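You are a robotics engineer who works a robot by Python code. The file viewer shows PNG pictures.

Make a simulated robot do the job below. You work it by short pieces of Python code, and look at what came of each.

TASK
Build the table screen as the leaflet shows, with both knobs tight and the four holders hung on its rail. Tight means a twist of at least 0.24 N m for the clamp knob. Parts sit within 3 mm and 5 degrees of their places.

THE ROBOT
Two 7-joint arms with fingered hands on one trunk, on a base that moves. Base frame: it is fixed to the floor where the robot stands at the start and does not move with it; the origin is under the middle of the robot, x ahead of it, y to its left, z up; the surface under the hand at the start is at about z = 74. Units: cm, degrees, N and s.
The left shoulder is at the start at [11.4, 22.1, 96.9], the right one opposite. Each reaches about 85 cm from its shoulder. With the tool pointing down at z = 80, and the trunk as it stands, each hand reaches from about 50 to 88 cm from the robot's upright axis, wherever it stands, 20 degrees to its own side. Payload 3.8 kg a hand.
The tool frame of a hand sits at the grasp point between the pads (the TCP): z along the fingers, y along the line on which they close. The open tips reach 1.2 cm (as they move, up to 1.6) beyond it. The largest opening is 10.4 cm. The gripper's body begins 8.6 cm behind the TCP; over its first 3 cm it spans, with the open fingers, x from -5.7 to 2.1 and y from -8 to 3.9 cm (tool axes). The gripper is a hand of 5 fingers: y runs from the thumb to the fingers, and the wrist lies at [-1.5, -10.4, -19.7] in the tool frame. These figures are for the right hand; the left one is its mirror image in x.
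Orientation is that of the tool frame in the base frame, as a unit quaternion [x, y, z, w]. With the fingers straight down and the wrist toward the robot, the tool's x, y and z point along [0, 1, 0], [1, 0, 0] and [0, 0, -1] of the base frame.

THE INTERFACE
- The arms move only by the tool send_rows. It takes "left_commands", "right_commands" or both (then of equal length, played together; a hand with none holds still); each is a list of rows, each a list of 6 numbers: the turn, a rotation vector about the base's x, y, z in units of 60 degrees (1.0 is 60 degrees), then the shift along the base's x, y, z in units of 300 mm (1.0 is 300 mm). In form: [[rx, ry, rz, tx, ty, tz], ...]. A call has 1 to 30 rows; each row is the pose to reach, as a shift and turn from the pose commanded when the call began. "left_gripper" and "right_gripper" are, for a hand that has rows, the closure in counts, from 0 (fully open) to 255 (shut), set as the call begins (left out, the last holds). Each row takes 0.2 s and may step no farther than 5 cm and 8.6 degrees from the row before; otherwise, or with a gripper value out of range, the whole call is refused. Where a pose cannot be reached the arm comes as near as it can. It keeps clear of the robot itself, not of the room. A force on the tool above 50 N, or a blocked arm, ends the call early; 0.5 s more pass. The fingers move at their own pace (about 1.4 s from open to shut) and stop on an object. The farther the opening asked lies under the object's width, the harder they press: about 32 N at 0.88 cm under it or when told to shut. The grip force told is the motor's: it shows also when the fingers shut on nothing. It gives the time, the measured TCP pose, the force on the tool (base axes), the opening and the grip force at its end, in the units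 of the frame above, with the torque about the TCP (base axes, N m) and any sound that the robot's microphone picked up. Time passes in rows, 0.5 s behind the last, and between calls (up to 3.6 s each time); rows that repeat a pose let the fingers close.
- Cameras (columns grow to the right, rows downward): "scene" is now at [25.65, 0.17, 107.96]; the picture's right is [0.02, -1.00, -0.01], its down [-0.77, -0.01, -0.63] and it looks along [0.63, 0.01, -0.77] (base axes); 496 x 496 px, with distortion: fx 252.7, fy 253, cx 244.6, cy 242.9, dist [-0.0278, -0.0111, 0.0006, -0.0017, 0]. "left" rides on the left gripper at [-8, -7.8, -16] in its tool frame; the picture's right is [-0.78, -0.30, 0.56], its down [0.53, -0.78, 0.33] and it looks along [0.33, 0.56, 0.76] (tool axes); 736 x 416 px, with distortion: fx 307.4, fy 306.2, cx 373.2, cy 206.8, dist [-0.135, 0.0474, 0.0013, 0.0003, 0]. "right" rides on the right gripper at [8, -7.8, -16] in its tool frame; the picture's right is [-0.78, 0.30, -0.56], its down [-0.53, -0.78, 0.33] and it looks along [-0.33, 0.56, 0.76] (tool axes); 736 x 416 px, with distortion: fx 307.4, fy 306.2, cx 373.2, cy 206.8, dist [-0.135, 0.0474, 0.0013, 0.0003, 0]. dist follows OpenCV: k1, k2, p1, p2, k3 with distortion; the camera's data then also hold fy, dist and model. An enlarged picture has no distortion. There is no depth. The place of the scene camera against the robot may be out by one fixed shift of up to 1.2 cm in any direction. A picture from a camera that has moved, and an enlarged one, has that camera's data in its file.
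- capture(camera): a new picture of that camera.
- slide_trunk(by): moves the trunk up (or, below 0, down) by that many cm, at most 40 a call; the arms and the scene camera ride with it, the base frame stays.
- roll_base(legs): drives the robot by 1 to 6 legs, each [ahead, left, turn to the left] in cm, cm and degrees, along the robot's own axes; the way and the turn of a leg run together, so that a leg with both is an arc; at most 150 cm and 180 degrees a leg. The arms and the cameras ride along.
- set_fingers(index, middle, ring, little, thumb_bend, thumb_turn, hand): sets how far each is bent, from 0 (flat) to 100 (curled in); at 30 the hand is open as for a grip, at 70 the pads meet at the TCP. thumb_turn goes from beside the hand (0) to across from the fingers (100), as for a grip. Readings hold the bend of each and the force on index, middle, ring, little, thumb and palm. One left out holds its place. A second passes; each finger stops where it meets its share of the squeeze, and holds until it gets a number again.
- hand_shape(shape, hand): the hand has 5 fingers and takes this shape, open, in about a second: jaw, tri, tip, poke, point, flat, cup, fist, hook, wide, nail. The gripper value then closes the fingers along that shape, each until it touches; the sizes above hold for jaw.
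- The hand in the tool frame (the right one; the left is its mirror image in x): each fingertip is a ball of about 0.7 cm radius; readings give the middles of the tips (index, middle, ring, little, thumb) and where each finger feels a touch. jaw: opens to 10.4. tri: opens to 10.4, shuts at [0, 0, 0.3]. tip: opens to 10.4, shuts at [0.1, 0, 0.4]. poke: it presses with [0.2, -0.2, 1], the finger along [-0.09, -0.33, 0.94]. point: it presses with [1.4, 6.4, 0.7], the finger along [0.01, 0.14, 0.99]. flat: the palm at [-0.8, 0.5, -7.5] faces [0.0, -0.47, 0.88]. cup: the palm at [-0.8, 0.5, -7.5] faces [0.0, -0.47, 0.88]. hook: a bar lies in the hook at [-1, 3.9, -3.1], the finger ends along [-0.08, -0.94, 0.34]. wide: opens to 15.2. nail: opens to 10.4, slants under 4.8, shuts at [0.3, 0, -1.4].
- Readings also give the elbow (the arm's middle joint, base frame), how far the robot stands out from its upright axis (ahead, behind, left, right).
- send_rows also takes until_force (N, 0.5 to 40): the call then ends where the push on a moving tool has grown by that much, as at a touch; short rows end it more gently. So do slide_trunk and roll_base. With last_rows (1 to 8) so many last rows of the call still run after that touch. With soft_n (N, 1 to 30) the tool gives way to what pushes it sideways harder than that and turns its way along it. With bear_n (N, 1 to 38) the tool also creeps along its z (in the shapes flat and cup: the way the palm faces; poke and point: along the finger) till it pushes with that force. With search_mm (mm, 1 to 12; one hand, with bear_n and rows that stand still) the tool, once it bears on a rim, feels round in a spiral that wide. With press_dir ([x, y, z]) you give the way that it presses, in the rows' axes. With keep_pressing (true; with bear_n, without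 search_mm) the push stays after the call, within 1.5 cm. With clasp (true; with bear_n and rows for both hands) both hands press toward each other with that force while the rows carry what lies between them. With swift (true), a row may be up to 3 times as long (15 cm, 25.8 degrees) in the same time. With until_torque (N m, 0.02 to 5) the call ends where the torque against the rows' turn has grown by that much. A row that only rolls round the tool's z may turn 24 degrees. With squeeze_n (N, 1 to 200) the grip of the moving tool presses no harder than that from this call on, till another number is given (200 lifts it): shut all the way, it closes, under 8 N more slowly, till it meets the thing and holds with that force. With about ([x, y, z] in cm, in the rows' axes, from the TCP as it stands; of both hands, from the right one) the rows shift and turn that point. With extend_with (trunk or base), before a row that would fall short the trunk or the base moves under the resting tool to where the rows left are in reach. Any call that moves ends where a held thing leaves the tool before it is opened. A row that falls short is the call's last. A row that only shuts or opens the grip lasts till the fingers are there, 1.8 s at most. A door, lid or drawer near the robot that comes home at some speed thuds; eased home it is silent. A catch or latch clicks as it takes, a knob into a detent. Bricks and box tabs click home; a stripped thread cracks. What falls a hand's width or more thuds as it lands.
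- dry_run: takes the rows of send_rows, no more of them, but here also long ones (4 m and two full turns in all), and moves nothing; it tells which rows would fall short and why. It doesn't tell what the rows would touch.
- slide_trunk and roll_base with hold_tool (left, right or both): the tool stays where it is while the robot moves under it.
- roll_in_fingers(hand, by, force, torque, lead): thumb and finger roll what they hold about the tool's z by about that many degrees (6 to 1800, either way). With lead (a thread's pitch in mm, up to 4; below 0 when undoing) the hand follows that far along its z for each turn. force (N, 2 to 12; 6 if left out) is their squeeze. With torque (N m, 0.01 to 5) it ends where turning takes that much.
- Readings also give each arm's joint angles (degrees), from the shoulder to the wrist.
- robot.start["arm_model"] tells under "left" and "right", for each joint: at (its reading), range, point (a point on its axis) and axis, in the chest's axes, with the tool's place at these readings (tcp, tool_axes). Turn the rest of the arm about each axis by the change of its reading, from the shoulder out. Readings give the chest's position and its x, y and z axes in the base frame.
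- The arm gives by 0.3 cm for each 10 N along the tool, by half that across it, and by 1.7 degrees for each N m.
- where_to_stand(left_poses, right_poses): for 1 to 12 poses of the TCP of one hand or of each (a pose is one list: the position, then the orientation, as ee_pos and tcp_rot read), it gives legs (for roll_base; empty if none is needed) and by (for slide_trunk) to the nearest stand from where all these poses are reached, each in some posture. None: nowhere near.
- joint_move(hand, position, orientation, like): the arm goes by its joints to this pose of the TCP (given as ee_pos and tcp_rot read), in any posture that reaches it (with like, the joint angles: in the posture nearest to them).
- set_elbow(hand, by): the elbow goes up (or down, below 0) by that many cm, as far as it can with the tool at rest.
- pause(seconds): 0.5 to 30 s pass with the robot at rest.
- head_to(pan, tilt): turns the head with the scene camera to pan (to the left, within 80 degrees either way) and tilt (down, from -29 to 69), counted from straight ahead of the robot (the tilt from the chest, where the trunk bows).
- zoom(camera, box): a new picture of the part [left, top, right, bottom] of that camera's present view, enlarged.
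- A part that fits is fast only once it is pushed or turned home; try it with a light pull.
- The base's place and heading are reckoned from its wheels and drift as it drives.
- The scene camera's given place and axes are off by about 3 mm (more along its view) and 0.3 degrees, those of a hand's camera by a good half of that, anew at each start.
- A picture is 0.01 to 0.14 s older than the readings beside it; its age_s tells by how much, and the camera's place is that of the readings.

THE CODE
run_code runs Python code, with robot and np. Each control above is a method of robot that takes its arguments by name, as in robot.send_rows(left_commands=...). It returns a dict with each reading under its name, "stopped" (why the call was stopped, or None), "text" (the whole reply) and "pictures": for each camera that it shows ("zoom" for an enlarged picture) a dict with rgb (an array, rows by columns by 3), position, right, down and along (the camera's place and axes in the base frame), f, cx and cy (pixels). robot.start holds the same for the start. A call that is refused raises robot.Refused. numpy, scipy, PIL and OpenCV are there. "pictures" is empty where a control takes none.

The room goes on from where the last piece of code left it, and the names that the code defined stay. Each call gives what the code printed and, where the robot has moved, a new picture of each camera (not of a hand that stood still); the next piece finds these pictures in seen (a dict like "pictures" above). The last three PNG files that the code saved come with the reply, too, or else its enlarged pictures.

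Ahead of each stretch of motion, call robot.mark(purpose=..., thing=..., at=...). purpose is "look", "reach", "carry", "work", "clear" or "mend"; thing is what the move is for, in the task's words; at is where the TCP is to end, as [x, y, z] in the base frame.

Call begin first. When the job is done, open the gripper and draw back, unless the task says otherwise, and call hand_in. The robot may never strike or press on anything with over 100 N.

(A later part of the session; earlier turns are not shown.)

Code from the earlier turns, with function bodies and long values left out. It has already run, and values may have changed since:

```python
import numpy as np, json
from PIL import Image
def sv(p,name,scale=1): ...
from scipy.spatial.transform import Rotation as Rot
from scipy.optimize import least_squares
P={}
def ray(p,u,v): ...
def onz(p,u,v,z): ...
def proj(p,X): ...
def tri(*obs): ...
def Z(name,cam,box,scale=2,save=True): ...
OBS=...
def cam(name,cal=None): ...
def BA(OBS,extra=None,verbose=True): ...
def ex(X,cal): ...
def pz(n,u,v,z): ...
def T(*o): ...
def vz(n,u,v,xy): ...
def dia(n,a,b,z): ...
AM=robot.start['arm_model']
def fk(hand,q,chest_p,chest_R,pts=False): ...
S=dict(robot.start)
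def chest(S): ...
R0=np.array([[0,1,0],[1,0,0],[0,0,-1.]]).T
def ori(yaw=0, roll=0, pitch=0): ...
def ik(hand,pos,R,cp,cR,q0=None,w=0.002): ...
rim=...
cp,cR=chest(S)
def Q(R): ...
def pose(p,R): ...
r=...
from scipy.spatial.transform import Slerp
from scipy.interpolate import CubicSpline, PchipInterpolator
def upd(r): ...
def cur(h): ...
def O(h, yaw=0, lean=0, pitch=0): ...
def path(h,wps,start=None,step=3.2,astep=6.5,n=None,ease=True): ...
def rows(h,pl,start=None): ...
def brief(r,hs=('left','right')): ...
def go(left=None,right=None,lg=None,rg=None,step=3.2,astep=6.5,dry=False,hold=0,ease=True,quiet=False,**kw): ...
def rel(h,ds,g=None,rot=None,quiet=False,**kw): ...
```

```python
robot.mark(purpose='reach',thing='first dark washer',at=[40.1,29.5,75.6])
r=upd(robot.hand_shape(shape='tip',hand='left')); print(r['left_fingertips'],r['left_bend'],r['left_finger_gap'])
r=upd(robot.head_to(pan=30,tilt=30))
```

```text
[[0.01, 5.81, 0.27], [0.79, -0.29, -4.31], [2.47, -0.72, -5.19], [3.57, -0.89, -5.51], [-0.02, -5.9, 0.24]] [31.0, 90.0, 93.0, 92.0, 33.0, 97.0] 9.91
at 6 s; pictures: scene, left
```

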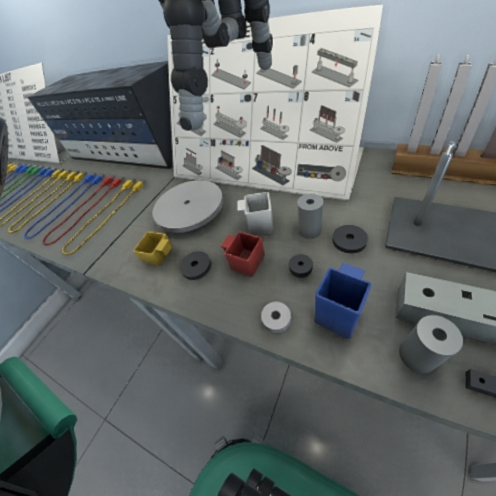

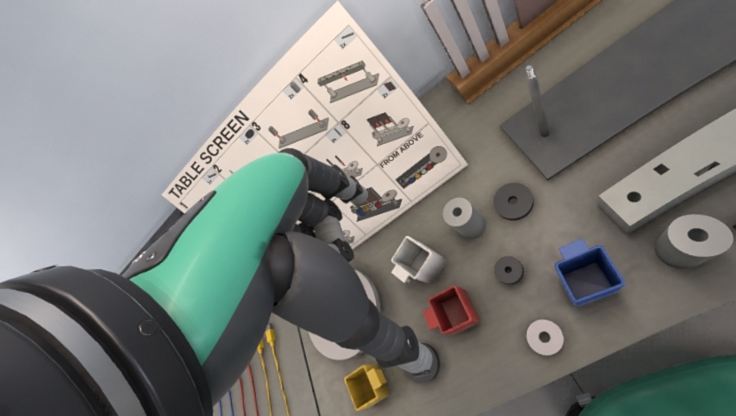

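```python
Z('s3a','scene',[140,160,240,260],save=False)
def G(gap): return int(np.clip(round(255*(1-gap/10.4)),0,255))
RL=O('left',-40,24)
go(left=[((41.5,27,93),O('left',-28,17)),((40.2,29.6,83),RL)],lg=G(7.0))
print(S['left_fingertips'],S['chest position'])
Z('l1a','left',[250,130,560,416]); Z('s3b','scene',[130,170,270,310]); Image.fromarray(P['s3a']['rgb']).save('s3a.png')
```

```text
t 8.3 stopped: None
  left [40.12, 29.72, 83.08] F [-0.7, 1.1, -0.9] M [-0.02, -0.03, -0.02] gap 6.78 gf 0.3 ff [0.0, 0.1, 0.0, 0.0, 0.0, 0.0]
   > left joints allow a turn about the tool's z of: [100.0, -100.0]
  err left [-0.08  0.12  0.08] 0.27 q [92.0, 107.6, -67.0, 124.0, 132.8, -64.4, -22.5]
[[0.0, 4.14, 0.41], [0.84, -0.4, -4.68], [2.53, -0.73, -5.49], [3.6, -0.8, -6.17], [0.01, -4.32, 0.33]] [7.73, 0.06, 98.24]
at 8 s; pictures: scene, left, l1a.png, s3b.png, s3a.png
```

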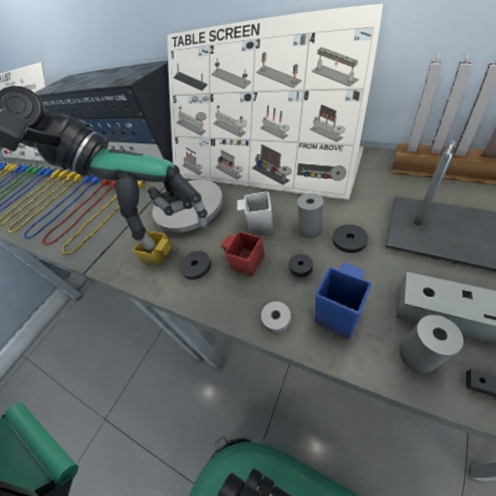

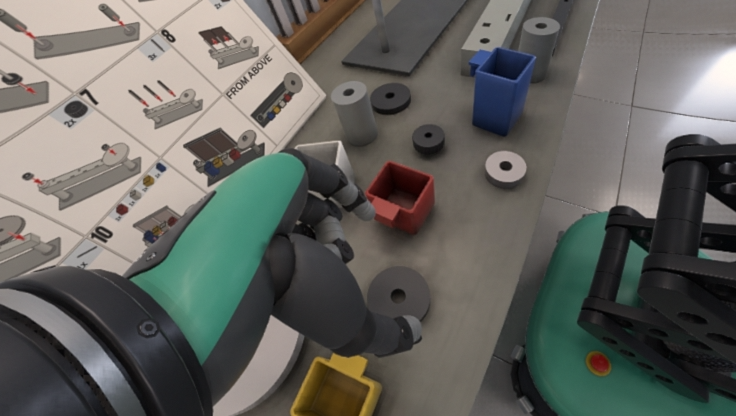

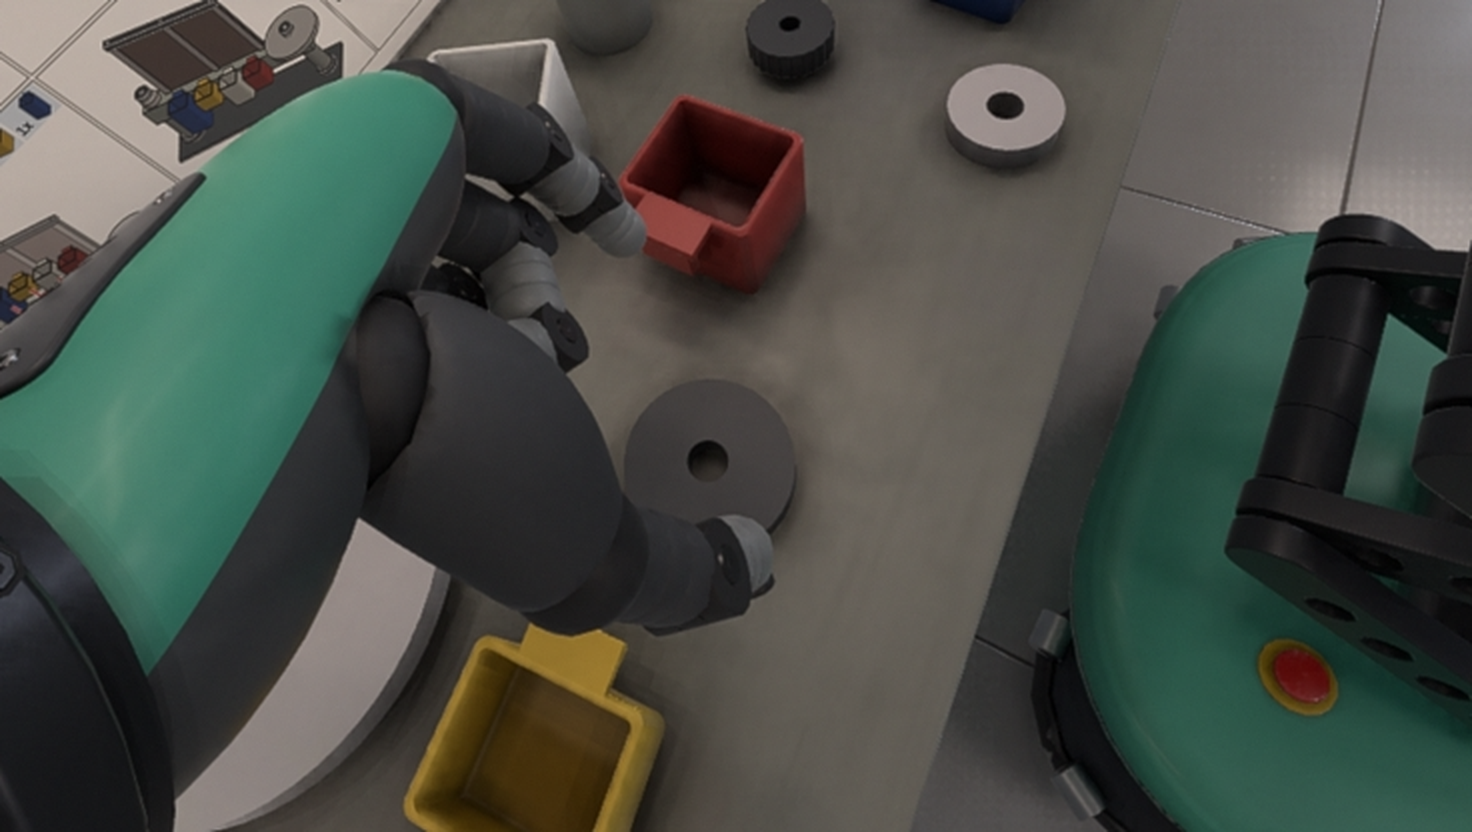

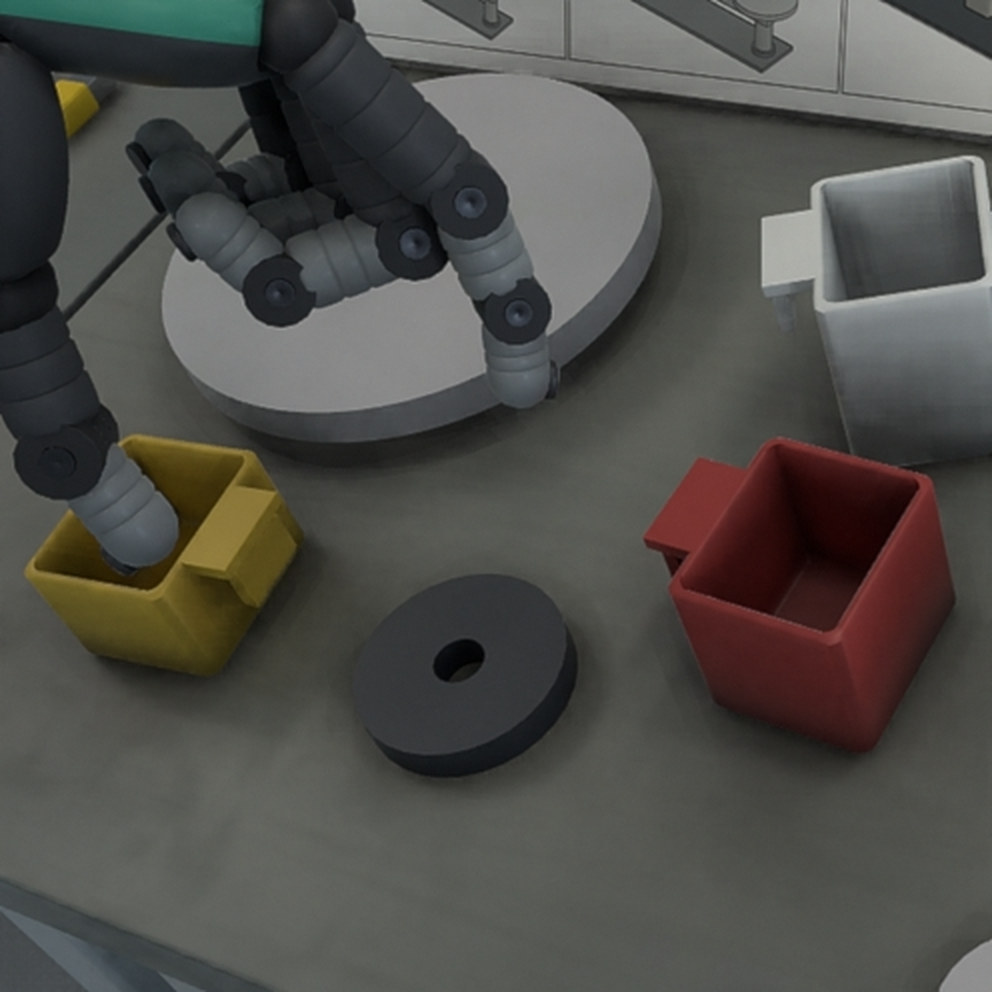

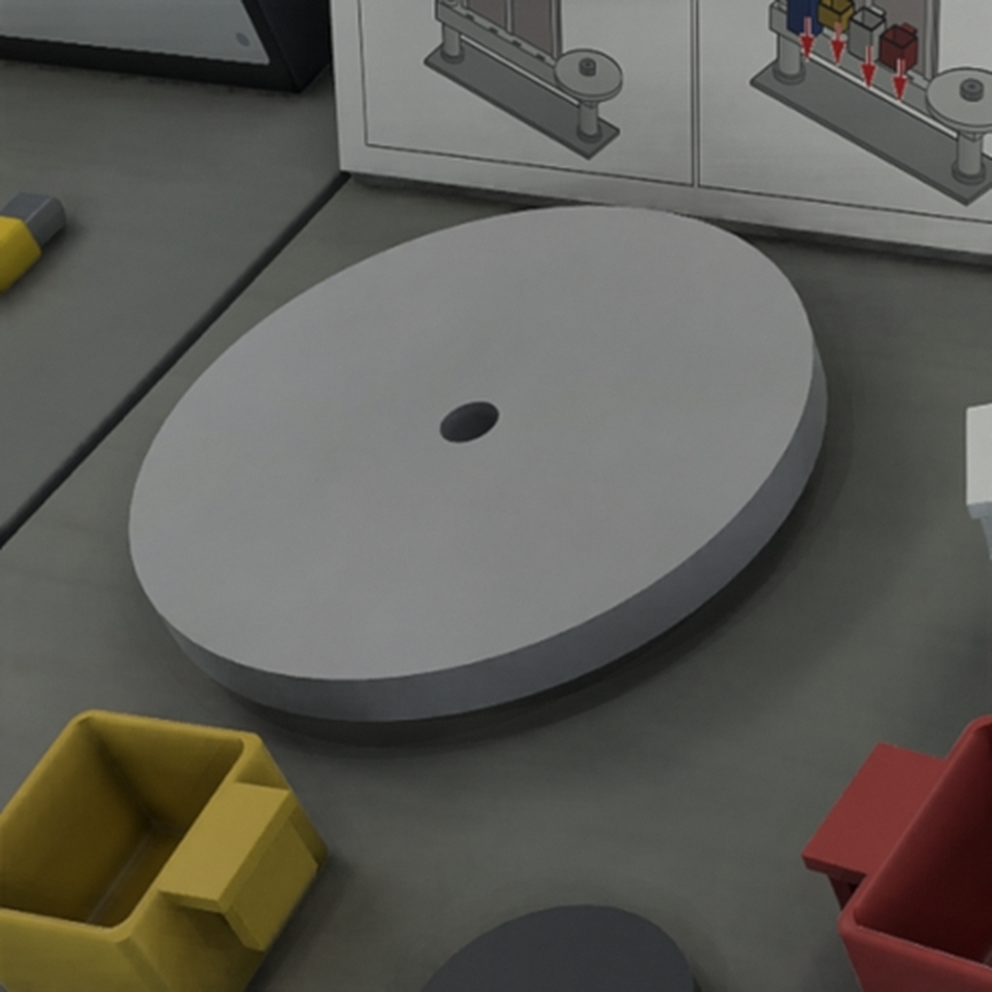

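```python
Z('s3c','scene',[165,40,265,140]); Z('l1b','left',[300,0,600,170])
OBS['waB']=[('s1a',459.5,600),('l1a',708,461),('s3b',459,660)]
OBS['sw'].append(('l1a',1005,105)); OBS['knA'].append(('l1a',790,23))
print(T(*OBS['waB']),T(*OBS['sw']),T(*OBS['knA']))
print(pz('l1a',708,461,75.41),pz('s3b',459,660,75.41))
rim3=[(129,520),(150,445),(220,355),(330,272),(470,220),(600,206),(710,228),(780,278),(813,350),(795,440),(720,535),(600,615),(470,665),(350,679),(230,660),(160,605)]
for z in [75.6,76.2,76.8,77.4,78]:
    pts=np.array([pz('s3a',u,v,z)[:2] for u,v in rim3]); A=np.c_[2*pts,np.ones(len(pts))]; c=np.linalg.lstsq(A,(pts**2).sum(1),rcond=None)[0]
    cc=c[:2]; rr=np.sqrt(c[2]+c[0]**2+c[1]**2)
    print(z,cc,2*rr,pz('s3a',469,422,z),[round(float(np.linalg.norm(pz('l1a',u,v,z)[:2]-cc)-rr),2) for u,v in [(230,817),(300,775),(370,700),(420,625),(435,572)]])
```

```text
(array([40.154, 29.575, 75.287]), [0.01, 0.05, 0.04]) (array([37.049, 13.078, 75.411]), [0.03, 0.05, 0.02]) (array([45.811, 12.805, 76.093]), [0.04, 0.04, 0.04, 0.05, 0.05])
[40.07 29.61 75.41] [40.138 29.481 75.41 ]
75.6 [52.964 40.885] 15.454642300256808 [52.958 40.871 75.6  ] [-0.42, -0.14, 0.16, 0.65, 0.73]
76.2 [52.436 40.203] 15.166318528152445 [52.43 40.19 76.2 ] [-0.22, -0.1, 0.03, 0.37, 0.36]
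76.8 [51.908 39.522] 14.877994756048619 [51.903 39.509 76.8  ] [-0.0, -0.01, -0.07, 0.12, 0.02]
77.4 [51.38 38.84] 14.589670983945393 [51.375 38.828 77.4  ] [0.25, 0.1, -0.12, -0.1, -0.29]
78 [50.853 38.159] 14.301347211842167 [50.847 38.146 78.   ] [0.53, 0.26, -0.13, -0.28, -0.56]
at 8 s; pictures: s3c.png, l1b.png
```

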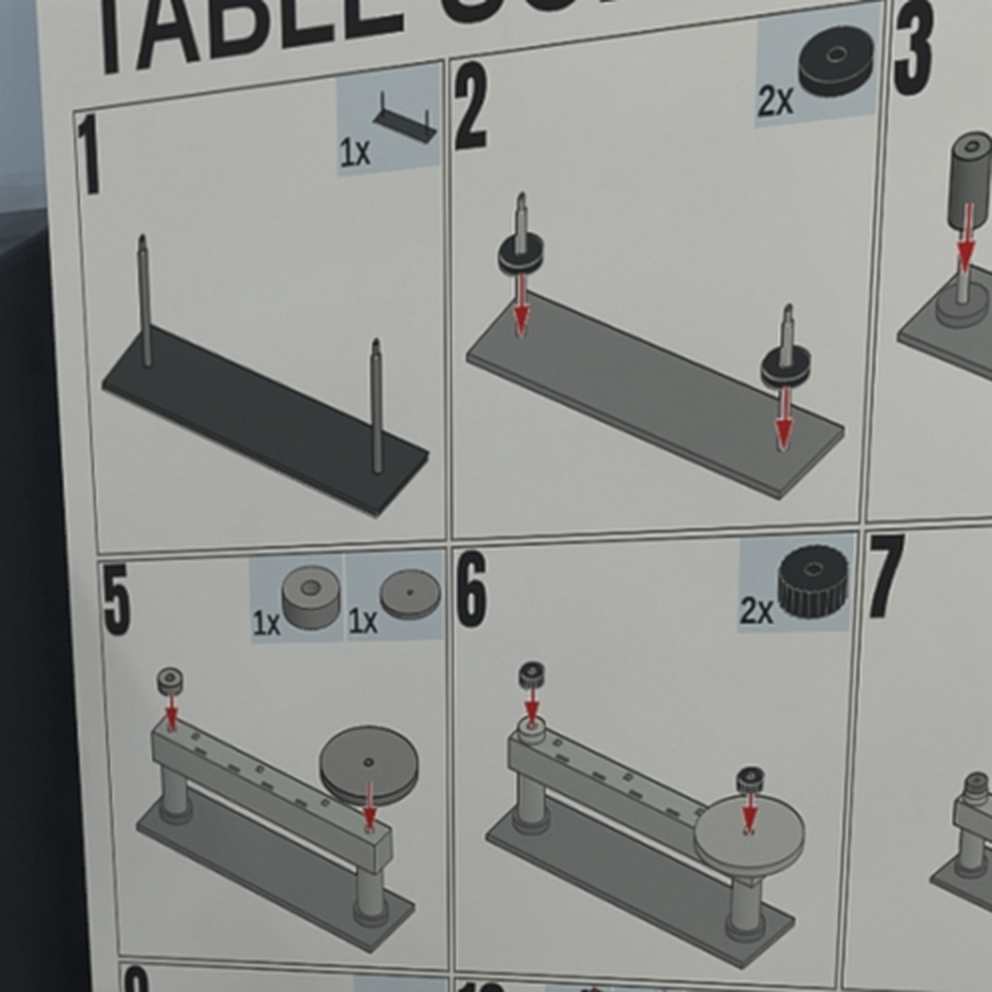

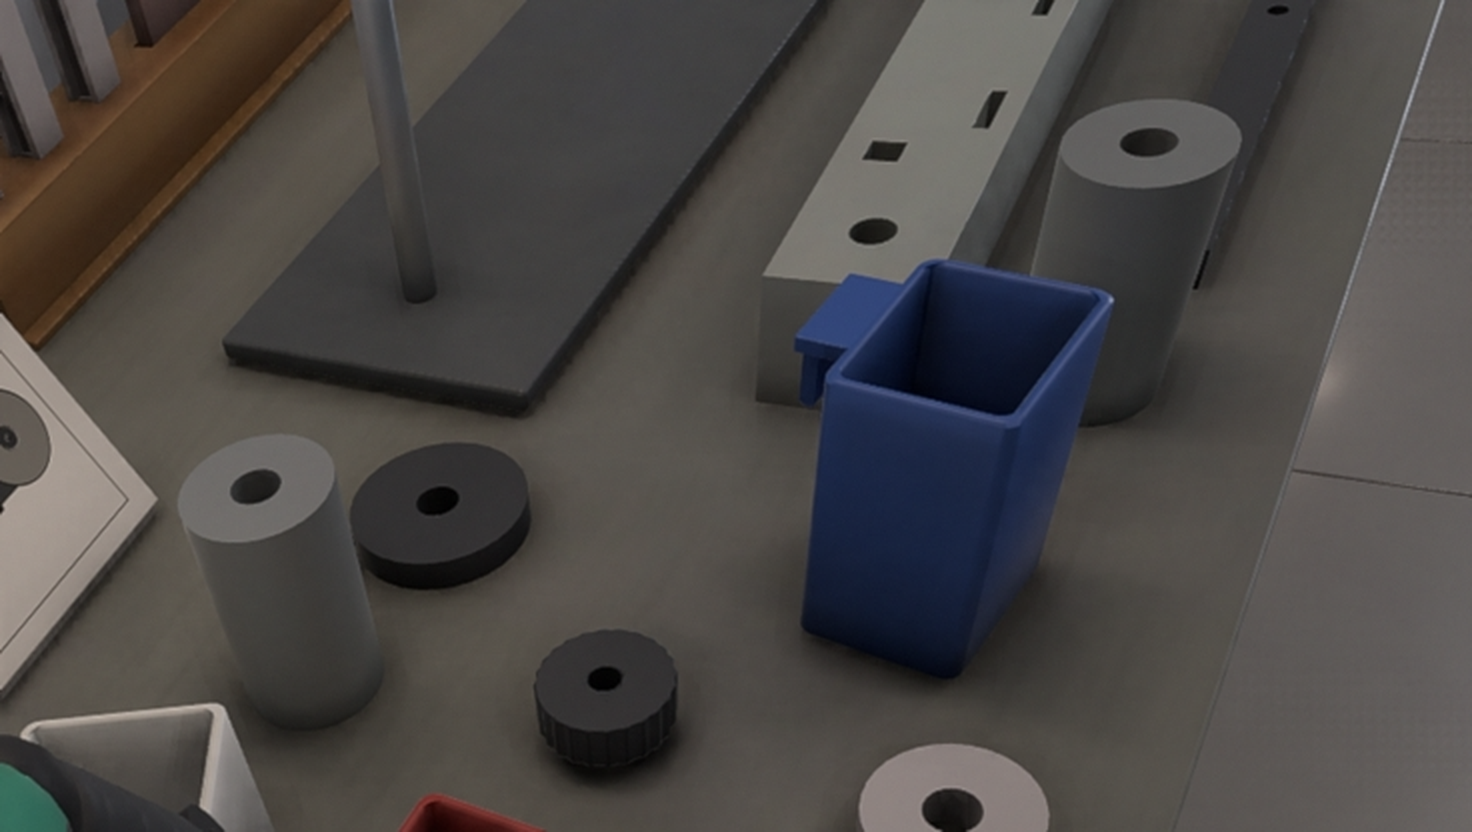

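```python
Z('s3d','scene',[175,85,225,135]); Z('l1c','left',[470,140,540,200]); Z('l1d','left',[220,310,340,416])
for k,uv in dict(railH1=(873,231),railSq1=(885,151),slot1=(991,109),spB=(1148,142),spA=(255,486),waA=(437,500),knA=(605,678),sw=(952,810),blueT1=(795,340),blueT2=(851,275),railBL=(763,275),bar2=(1278,10),leaf=(157,502)).items():
    OBS[k].append(('l1b',)+uv)
CAL,X=BA(OBS,ex)
```

```text
{'s': array([-0.028,  0.067,  0.211,  0.08 , -0.132, -0.062,  0.284, -0.869,
       -0.464]), 'l': array([ 0.007,  0.018,  0.11 , -0.009,  0.015,  0.089]), 'r': array([ 0.089,  0.018,  0.007, -0.158,  0.045, -0.1  ])} 0.4547907295382806
railH1 [45.655 -3.359 78.103] [0.1, 0.3, 0.6, 0.5, 0.9, 0.4]
railSq1 [46.852 -7.266 78.104] [0.5, 0.1, 0.5, 0.7, 0.6, 0.0]
railSq2 [ 47.797 -19.657  78.102] [0.5, 0.3, 0.3, 0.7]
railSq3 [ 48.745 -32.057  78.104] [0.1, 0.7, 0.7]
railBL [47.74 -0.73 78.1 ] [0.5, 1.2, 1.2, 0.5, 0.2]
railFL [43.202 -1.08  78.098] [0.2, 1.1, 1.8, 0.9]
slot1 [44.752 -9.91  78.108] [0.3, 0.9, 0.8, 0.6]
slot2 [ 45.245 -16.334  78.103] [0.3, 0.1, 0.3]
slot3 [ 45.731 -22.787  78.103] [0.1, 0.2]
slot4 [ 46.223 -29.243  78.103] [0.1, 0.1]
bar1 [ 38.685 -10.07   75.341] [0.4, 0.6]
bar2 [ 39.389 -22.476  75.337] [0.5, 0.6, 0.6]
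bar3 [ 40.082 -34.895  75.34 ] [0.4, 0.6]
spB [39.39  -4.036 80.701] [0.4, 0.1, 0.7, 0.6, 1.2]
spA [54.366 14.176 80.705] [0.1, 0.3, 0.2, 0.5, 0.4]
waA [54.12   7.424 75.147] [0.3, 0.3, 0.9, 0.3, 0.5, 0.8]
knA [45.849 12.735 75.961] [0.3, 0.7, 0.6, 0.1, 0.3, 0.3]
sw [37.049 13.014 75.333] [0.6, 0.5, 0.3, 0.2]
stud1 [60.194 -1.654 89.027] [0.7, 0.6, 0.4, 0.5]
post1 [76.883  1.65  94.063] [0.2, 0.3, 0.5]
post2 [77.152 -2.285 94.062] [0.5, 0.7]
post3 [77.388 -6.253 94.064] [0.3, 0.4]
blueT1 [43.959  6.576 81.502] [0.5, 0.3, 0.7, 0.4, 1.2]
blueT2 [43.712  4.042 81.51 ] [1.2, 1.4, 0.5, 0.6, 1.4]
rackFL [74.631  3.936 78.04 ] [0.5, 1.7, 0.7]
leaf [63.493  9.847 74.567] [1.1, 0.7, 1.0, 1.8, 0.5, 0.1]
waB [40.14  29.504 75.182] [0.1, 0.8, 0.7]
at 8 s; pictures: s3d.png, l1c.png, l1d.png
```

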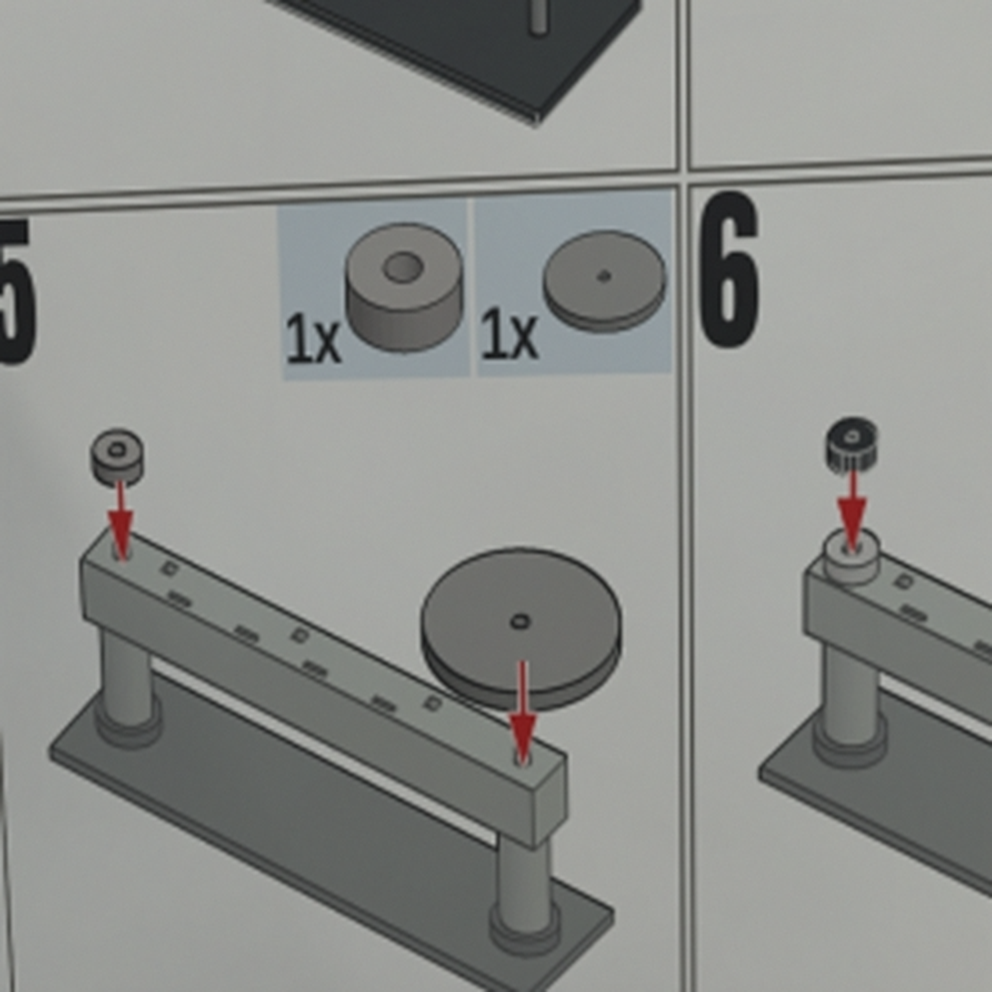

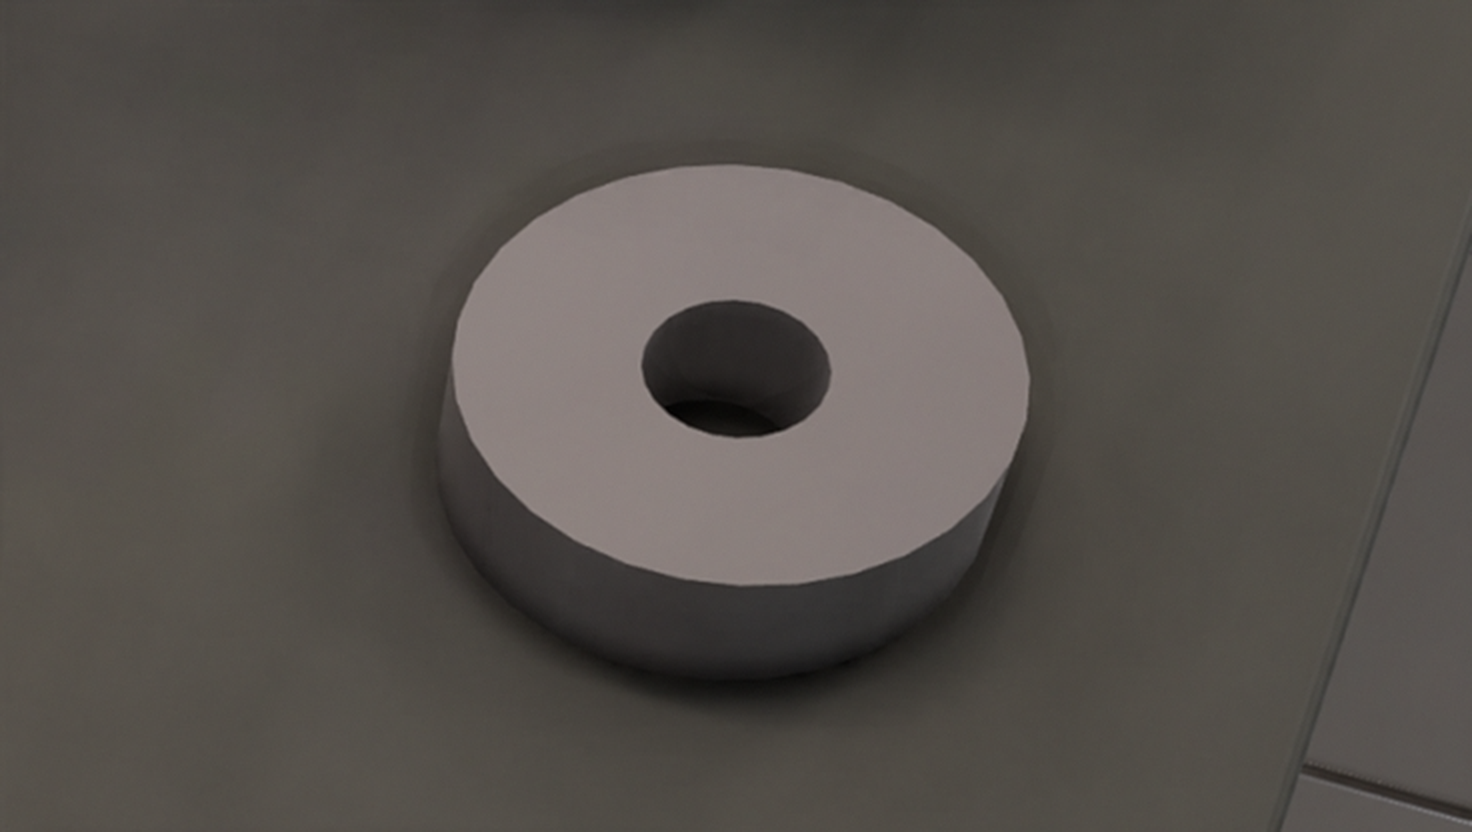

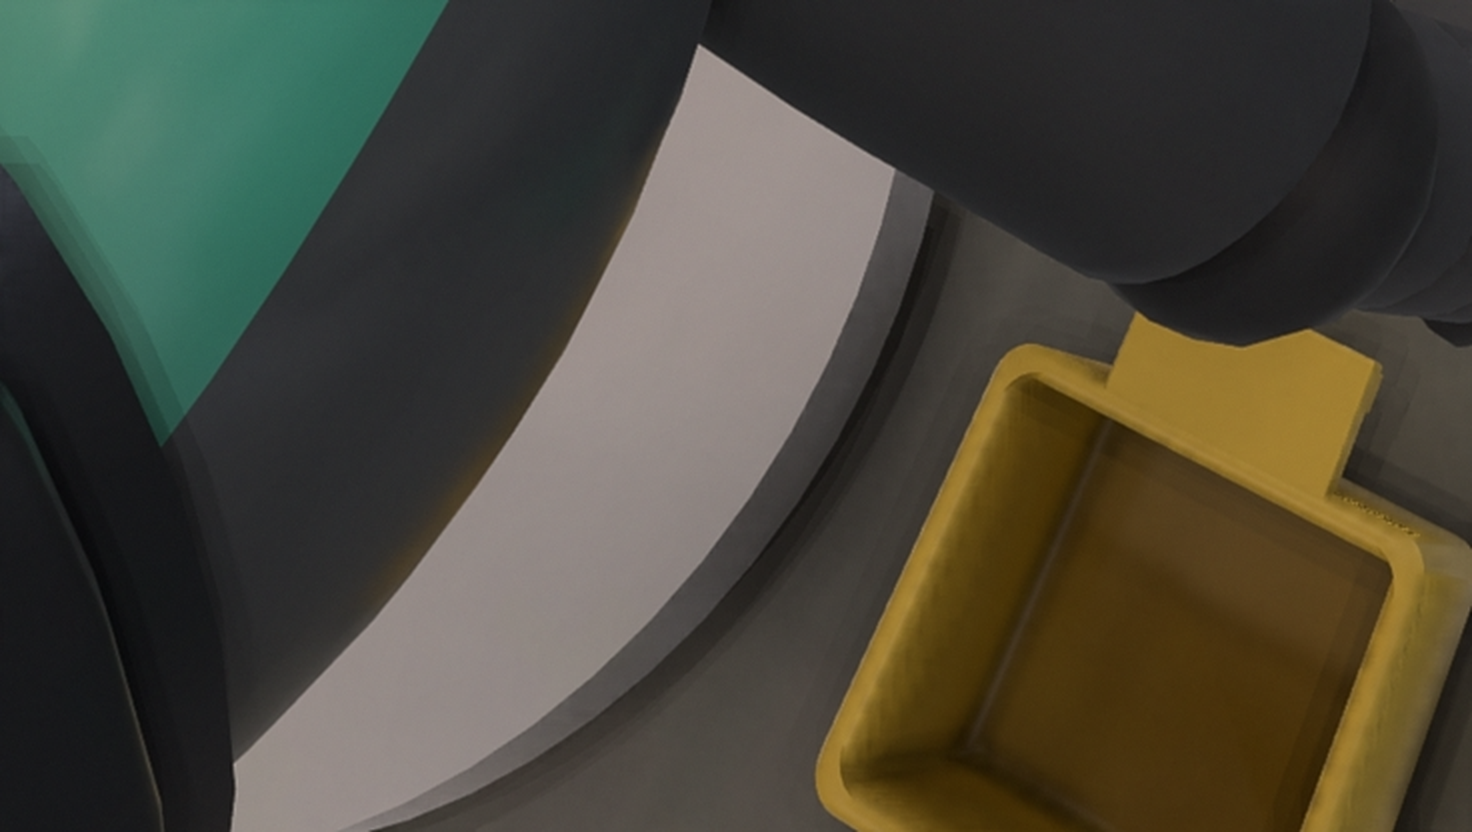

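```python
def line(h,target,st=0.12,**kw):
    p,_=cur(h); d=np.array(target,float)-p; n=int(min(30,max(1,np.ceil(np.linalg.norm(d)/st))))
    return rel(h,[d*(i+1)/n for i in range(n)],**kw)
def tips(h):
    p,R=cur(h); return np.array([p+R@np.array(t) for t in S[h+'_fingertips']])
go(left=[((40.35,29.7,76.2),RL)],lg=G(6.6),step=2.2,until_force=6)
print(tips('left'))
r=line('left',cur('left')[0]+[0,0,-1.3],until_force=2.5)
print(tips('left'))
```

```text
t 11.6 stopped: None
  left [40.43, 29.57, 76.23] F [0.1, 0.6, 0.5] M [-0.02, 0.0, -0.02] gap 6.54 gf 0.1 ff [0.0, 0.0, 0.0, 0.0, 0.1, 0.0]
   > left joints allow a turn about the tool's z of: [160.0, -120.0]
  err left [ 0.08 -0.13  0.03] 0.3 q [86.8, 106.2, -74.6, 124.0, 130.2, -55.1, -29.4]
[[43.385 26.871 75.788]
 [41.847 31.863 80.167]
 [42.794 33.513 80.222]
 [43.545 34.52  80.41 ]
 [37.138 32.136 75.983]]
t 14.1 stopped: stopped in row 10 (left hand): the force on the tool changed by as much as was asked; the commanded pose now lies on the row's line, as far along as the tool got
  left [40.35, 29.65, 75.19] F [-0.5, -0.5, 1.0] M [0.01, 0.02, -0.02] gap 6.53 gf 0.1 ff [0.0, 0.0, 0.0, 0.0, 1.2, 0.0]
   > left_touch: [-, -, -, -, [0.47, -4.46, 1.01]]
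   > left joints allow a turn about the tool's z of: [160.0, -120.0]
   > stopped in row 10 (left hand): the force on the tool changed by as much as was asked; the commanded pose now lies on the row's line, as far along as the tool got
[[43.305 26.951 74.748]
 [41.767 31.943 79.127]
 [42.714 33.593 79.182]
 [43.465 34.6   79.37 ]
 [37.058 32.216 74.943]]
at 14 s; pictures: scene, left
```

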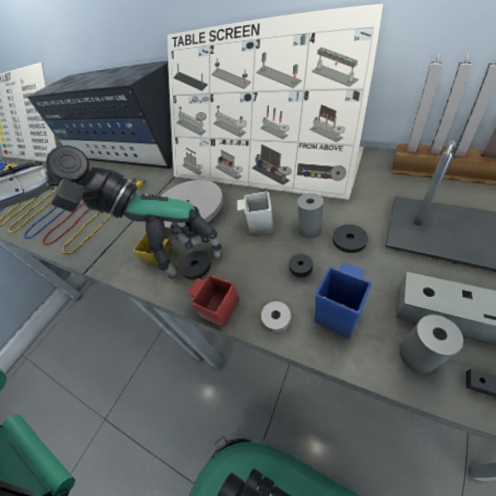

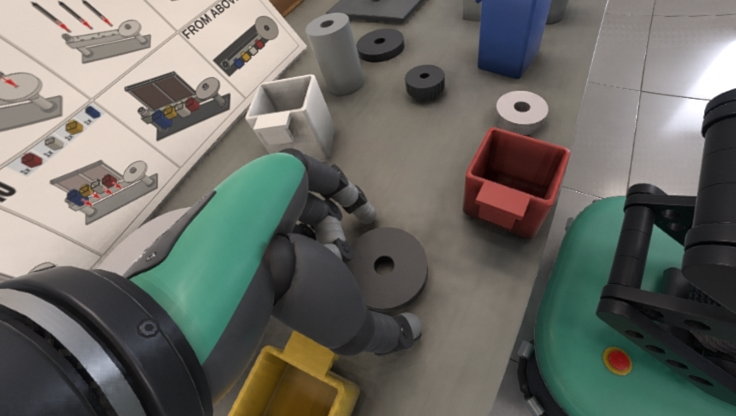

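```python
Z('s4a','scene',[120,200,270,350]); Z('l2a','left',[300,100,600,350])
print(pz('l2a',0,0,75))
```

```text
[66.859 21.106 75.   ]
at 14 s; pictures: s4a.png, l2a.png
```

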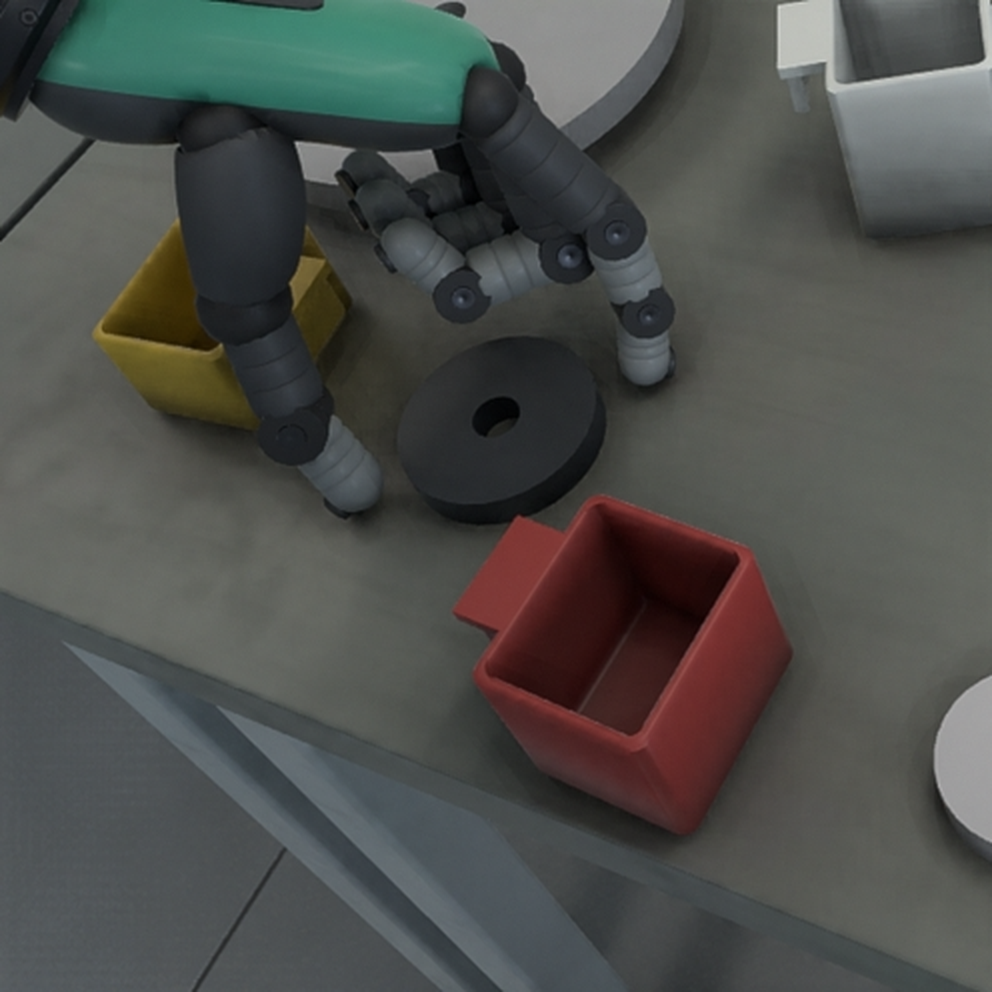

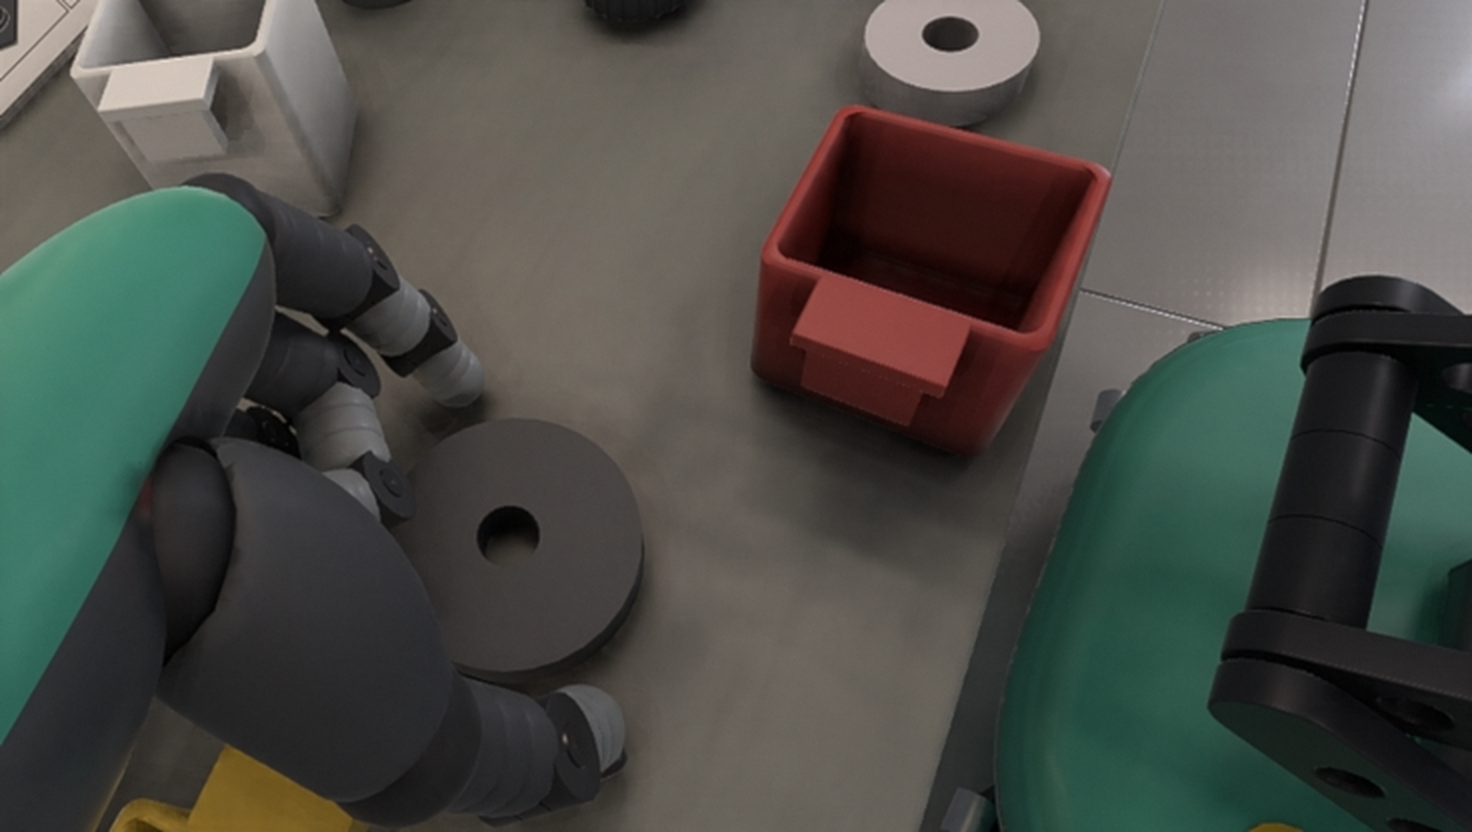

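```python
p,R=cur('left'); print('table',p+R@np.array([0.47,-4.46,1.01]))
r=rel('left',[[0,0,.08]]*3,g=255,squeeze_n=7)
print(r['left_fingertips'])
robot.mark(purpose='carry',thing='first dark washer',at=[60.2,-1.65,77])
if abs(r['left_finger_gap']-5.3)<.6:
    p,R=cur('left')
    r=go(left=[(p+[0,0,4],R),(p+[2,-2,11],O('left',-32,24))],step=2.5)
    print(r['left_fingertips'])
Z('l3a','left',[330,190,480,340]); Z('s5a','scene',[130,110,290,270])
```

```text
table [36.935 32.526 74.096]
t 16.0 stopped: None
  left [40.38, 29.67, 75.32] F [0.2, 0.3, 0.0] M [-0.03, -0.01, -0.01] gap 4.68 gf 6.8 ff [6.2, 0.0, 0.0, 0.0, 6.1, 0.0]
   > left_mean force: [0.08, 0.16, 0.45]
   > left_touch: [[0.18, 2.45, 0.39], -, -, -, [-0.09, -2.93, 0.39]]
   > right_mean force: [-0.01, 0.12, 0.28]
   > left joints allow a turn about the tool's z of: [160.0, -120.0]
[[0.02, 2.86, 0.4], [0.82, -0.3, -5.63], [2.41, -0.64, -6.37], [3.57, -0.7, -6.88], [-0.07, -3.4, 0.31]]
at 16 s; pictures: scene, left, l3a.png, s5a.png
```

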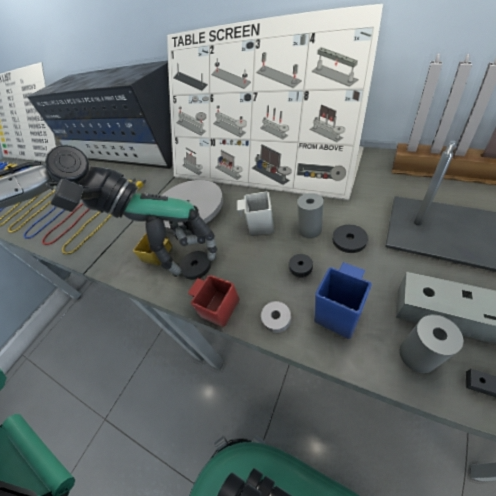

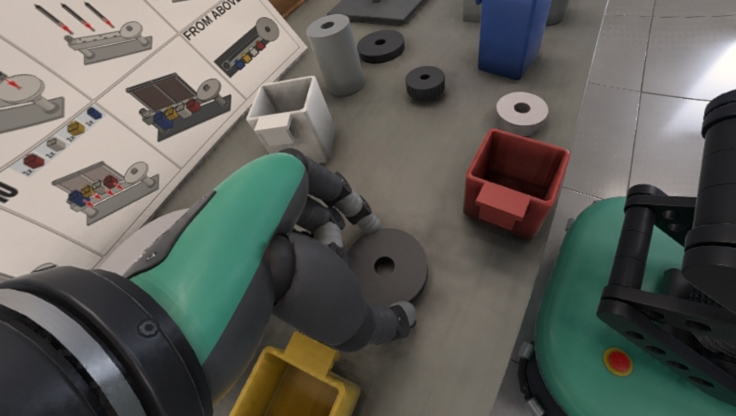

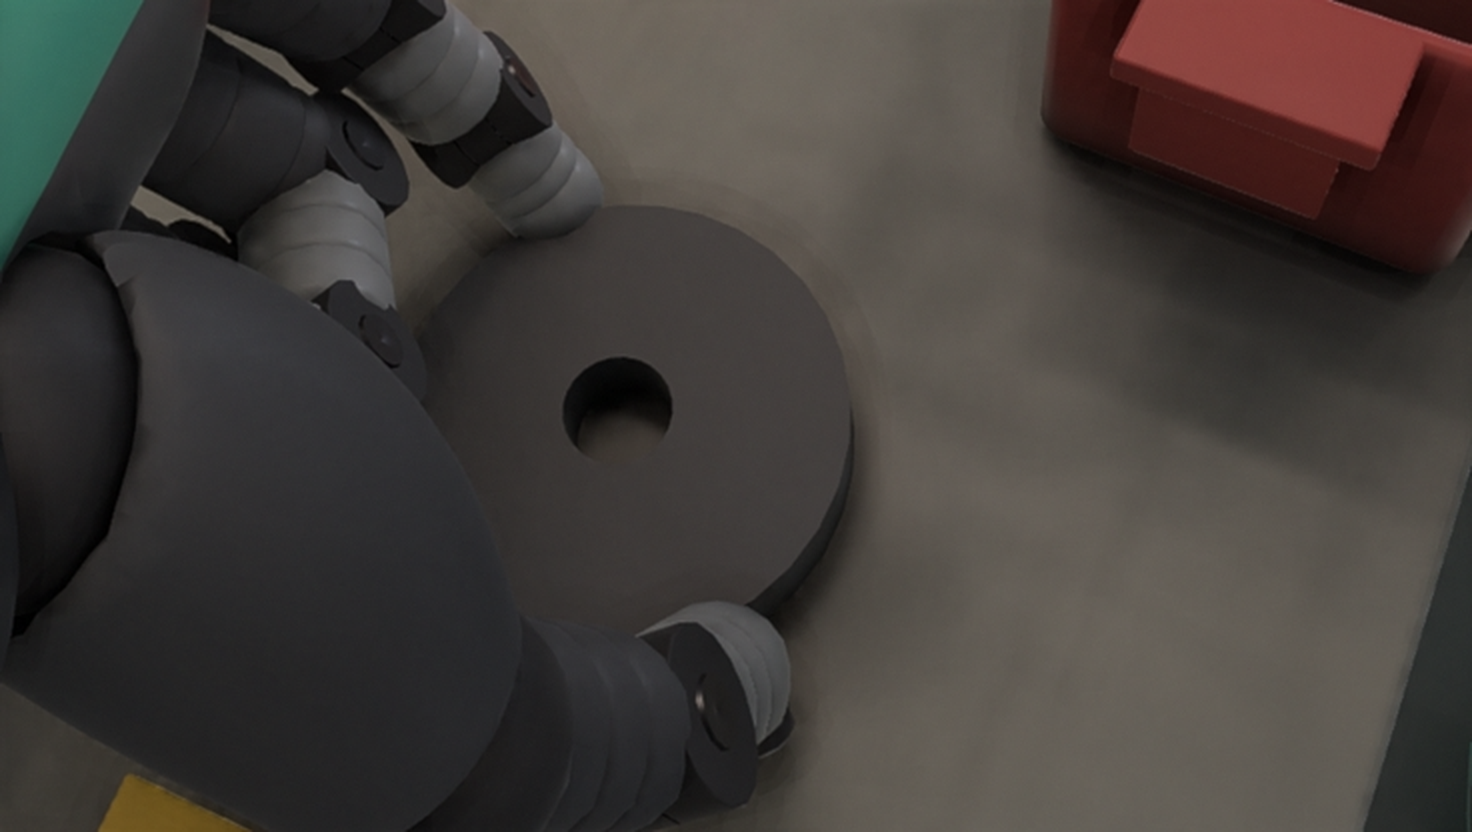

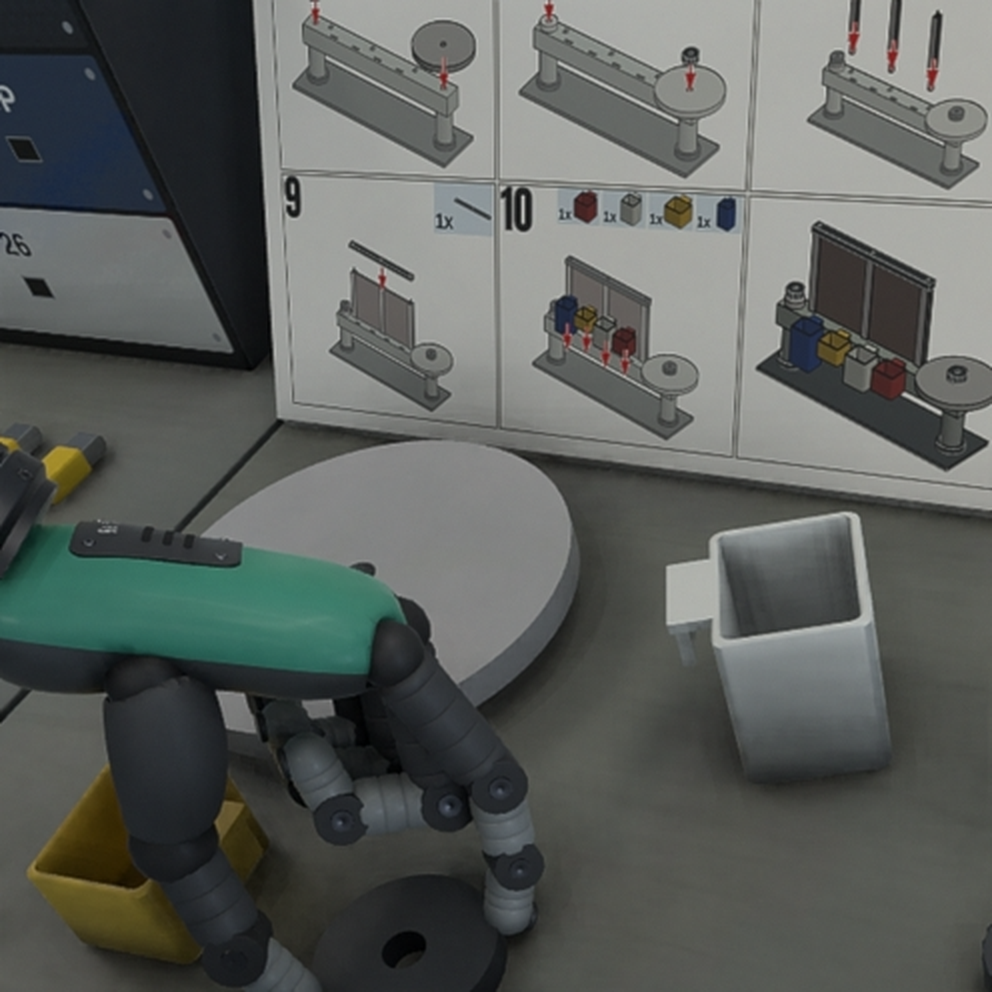

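```python
def totool(h,Xw):
    p,R=cur(h); return R.T@(np.array(Xw)-p)
hw=totool('left',pz('l3a',618,411,75.12)); print(hw)
print('leaflet top',T(('s0',178,15),('s1',385,68),('l0',338,2)))
stud1=X['stud1'].copy()
R1=O('left',5,24)
tgt=stud1+[0,0,2.2]-R1@hw
p,R=cur('left')
r=go(left=[(p+[0,0,4],R),(p+[4,-5,13],O('left',-30,24)),(tgt+[-3,5,1.5],O('left',-2,24)),(tgt,R1)],step=3)
r=upd(robot.head_to(pan=0,tilt=26))
print(r['left_fingertips'])
Z('l4a','left',[330,190,480,340]); Z('s6a','scene',[200,80,300,180])
```

```text
[-0.2   -0.212  0.309]
leaflet top (array([ 77.847,  10.725, 100.529]), [0.01, 0.08, 0.07])
t 20.2 stopped: None
  left [60.36, -1.43, 91.39] F [-0.5, 0.6, 0.1] M [-0.01, 0.01, 0.0] gap 4.63 gf 7.0 ff [5.8, 0.0, 0.1, 0.0, 5.8, 0.0]
   > left_touch: [[0.07, 2.49, 0.4], -, -, -, [-0.11, -2.84, 0.42]]
   > left joints allow a turn about the tool's z of: [160.0, -120.0]
  err left [-0.019 -0.101 -0.038] 0.34 q [109.8, 32.8, -67.8, 105.8, 62.3, -81.0, 83.0]
[[0.02, 2.86, 0.4], [0.91, -0.19, -5.78], [2.53, -0.48, -6.5], [3.69, -0.61, -7.09], [-0.07, -3.4, 0.31]]
at 22 s; pictures: scene, left, l4a.png, s6a.png
```

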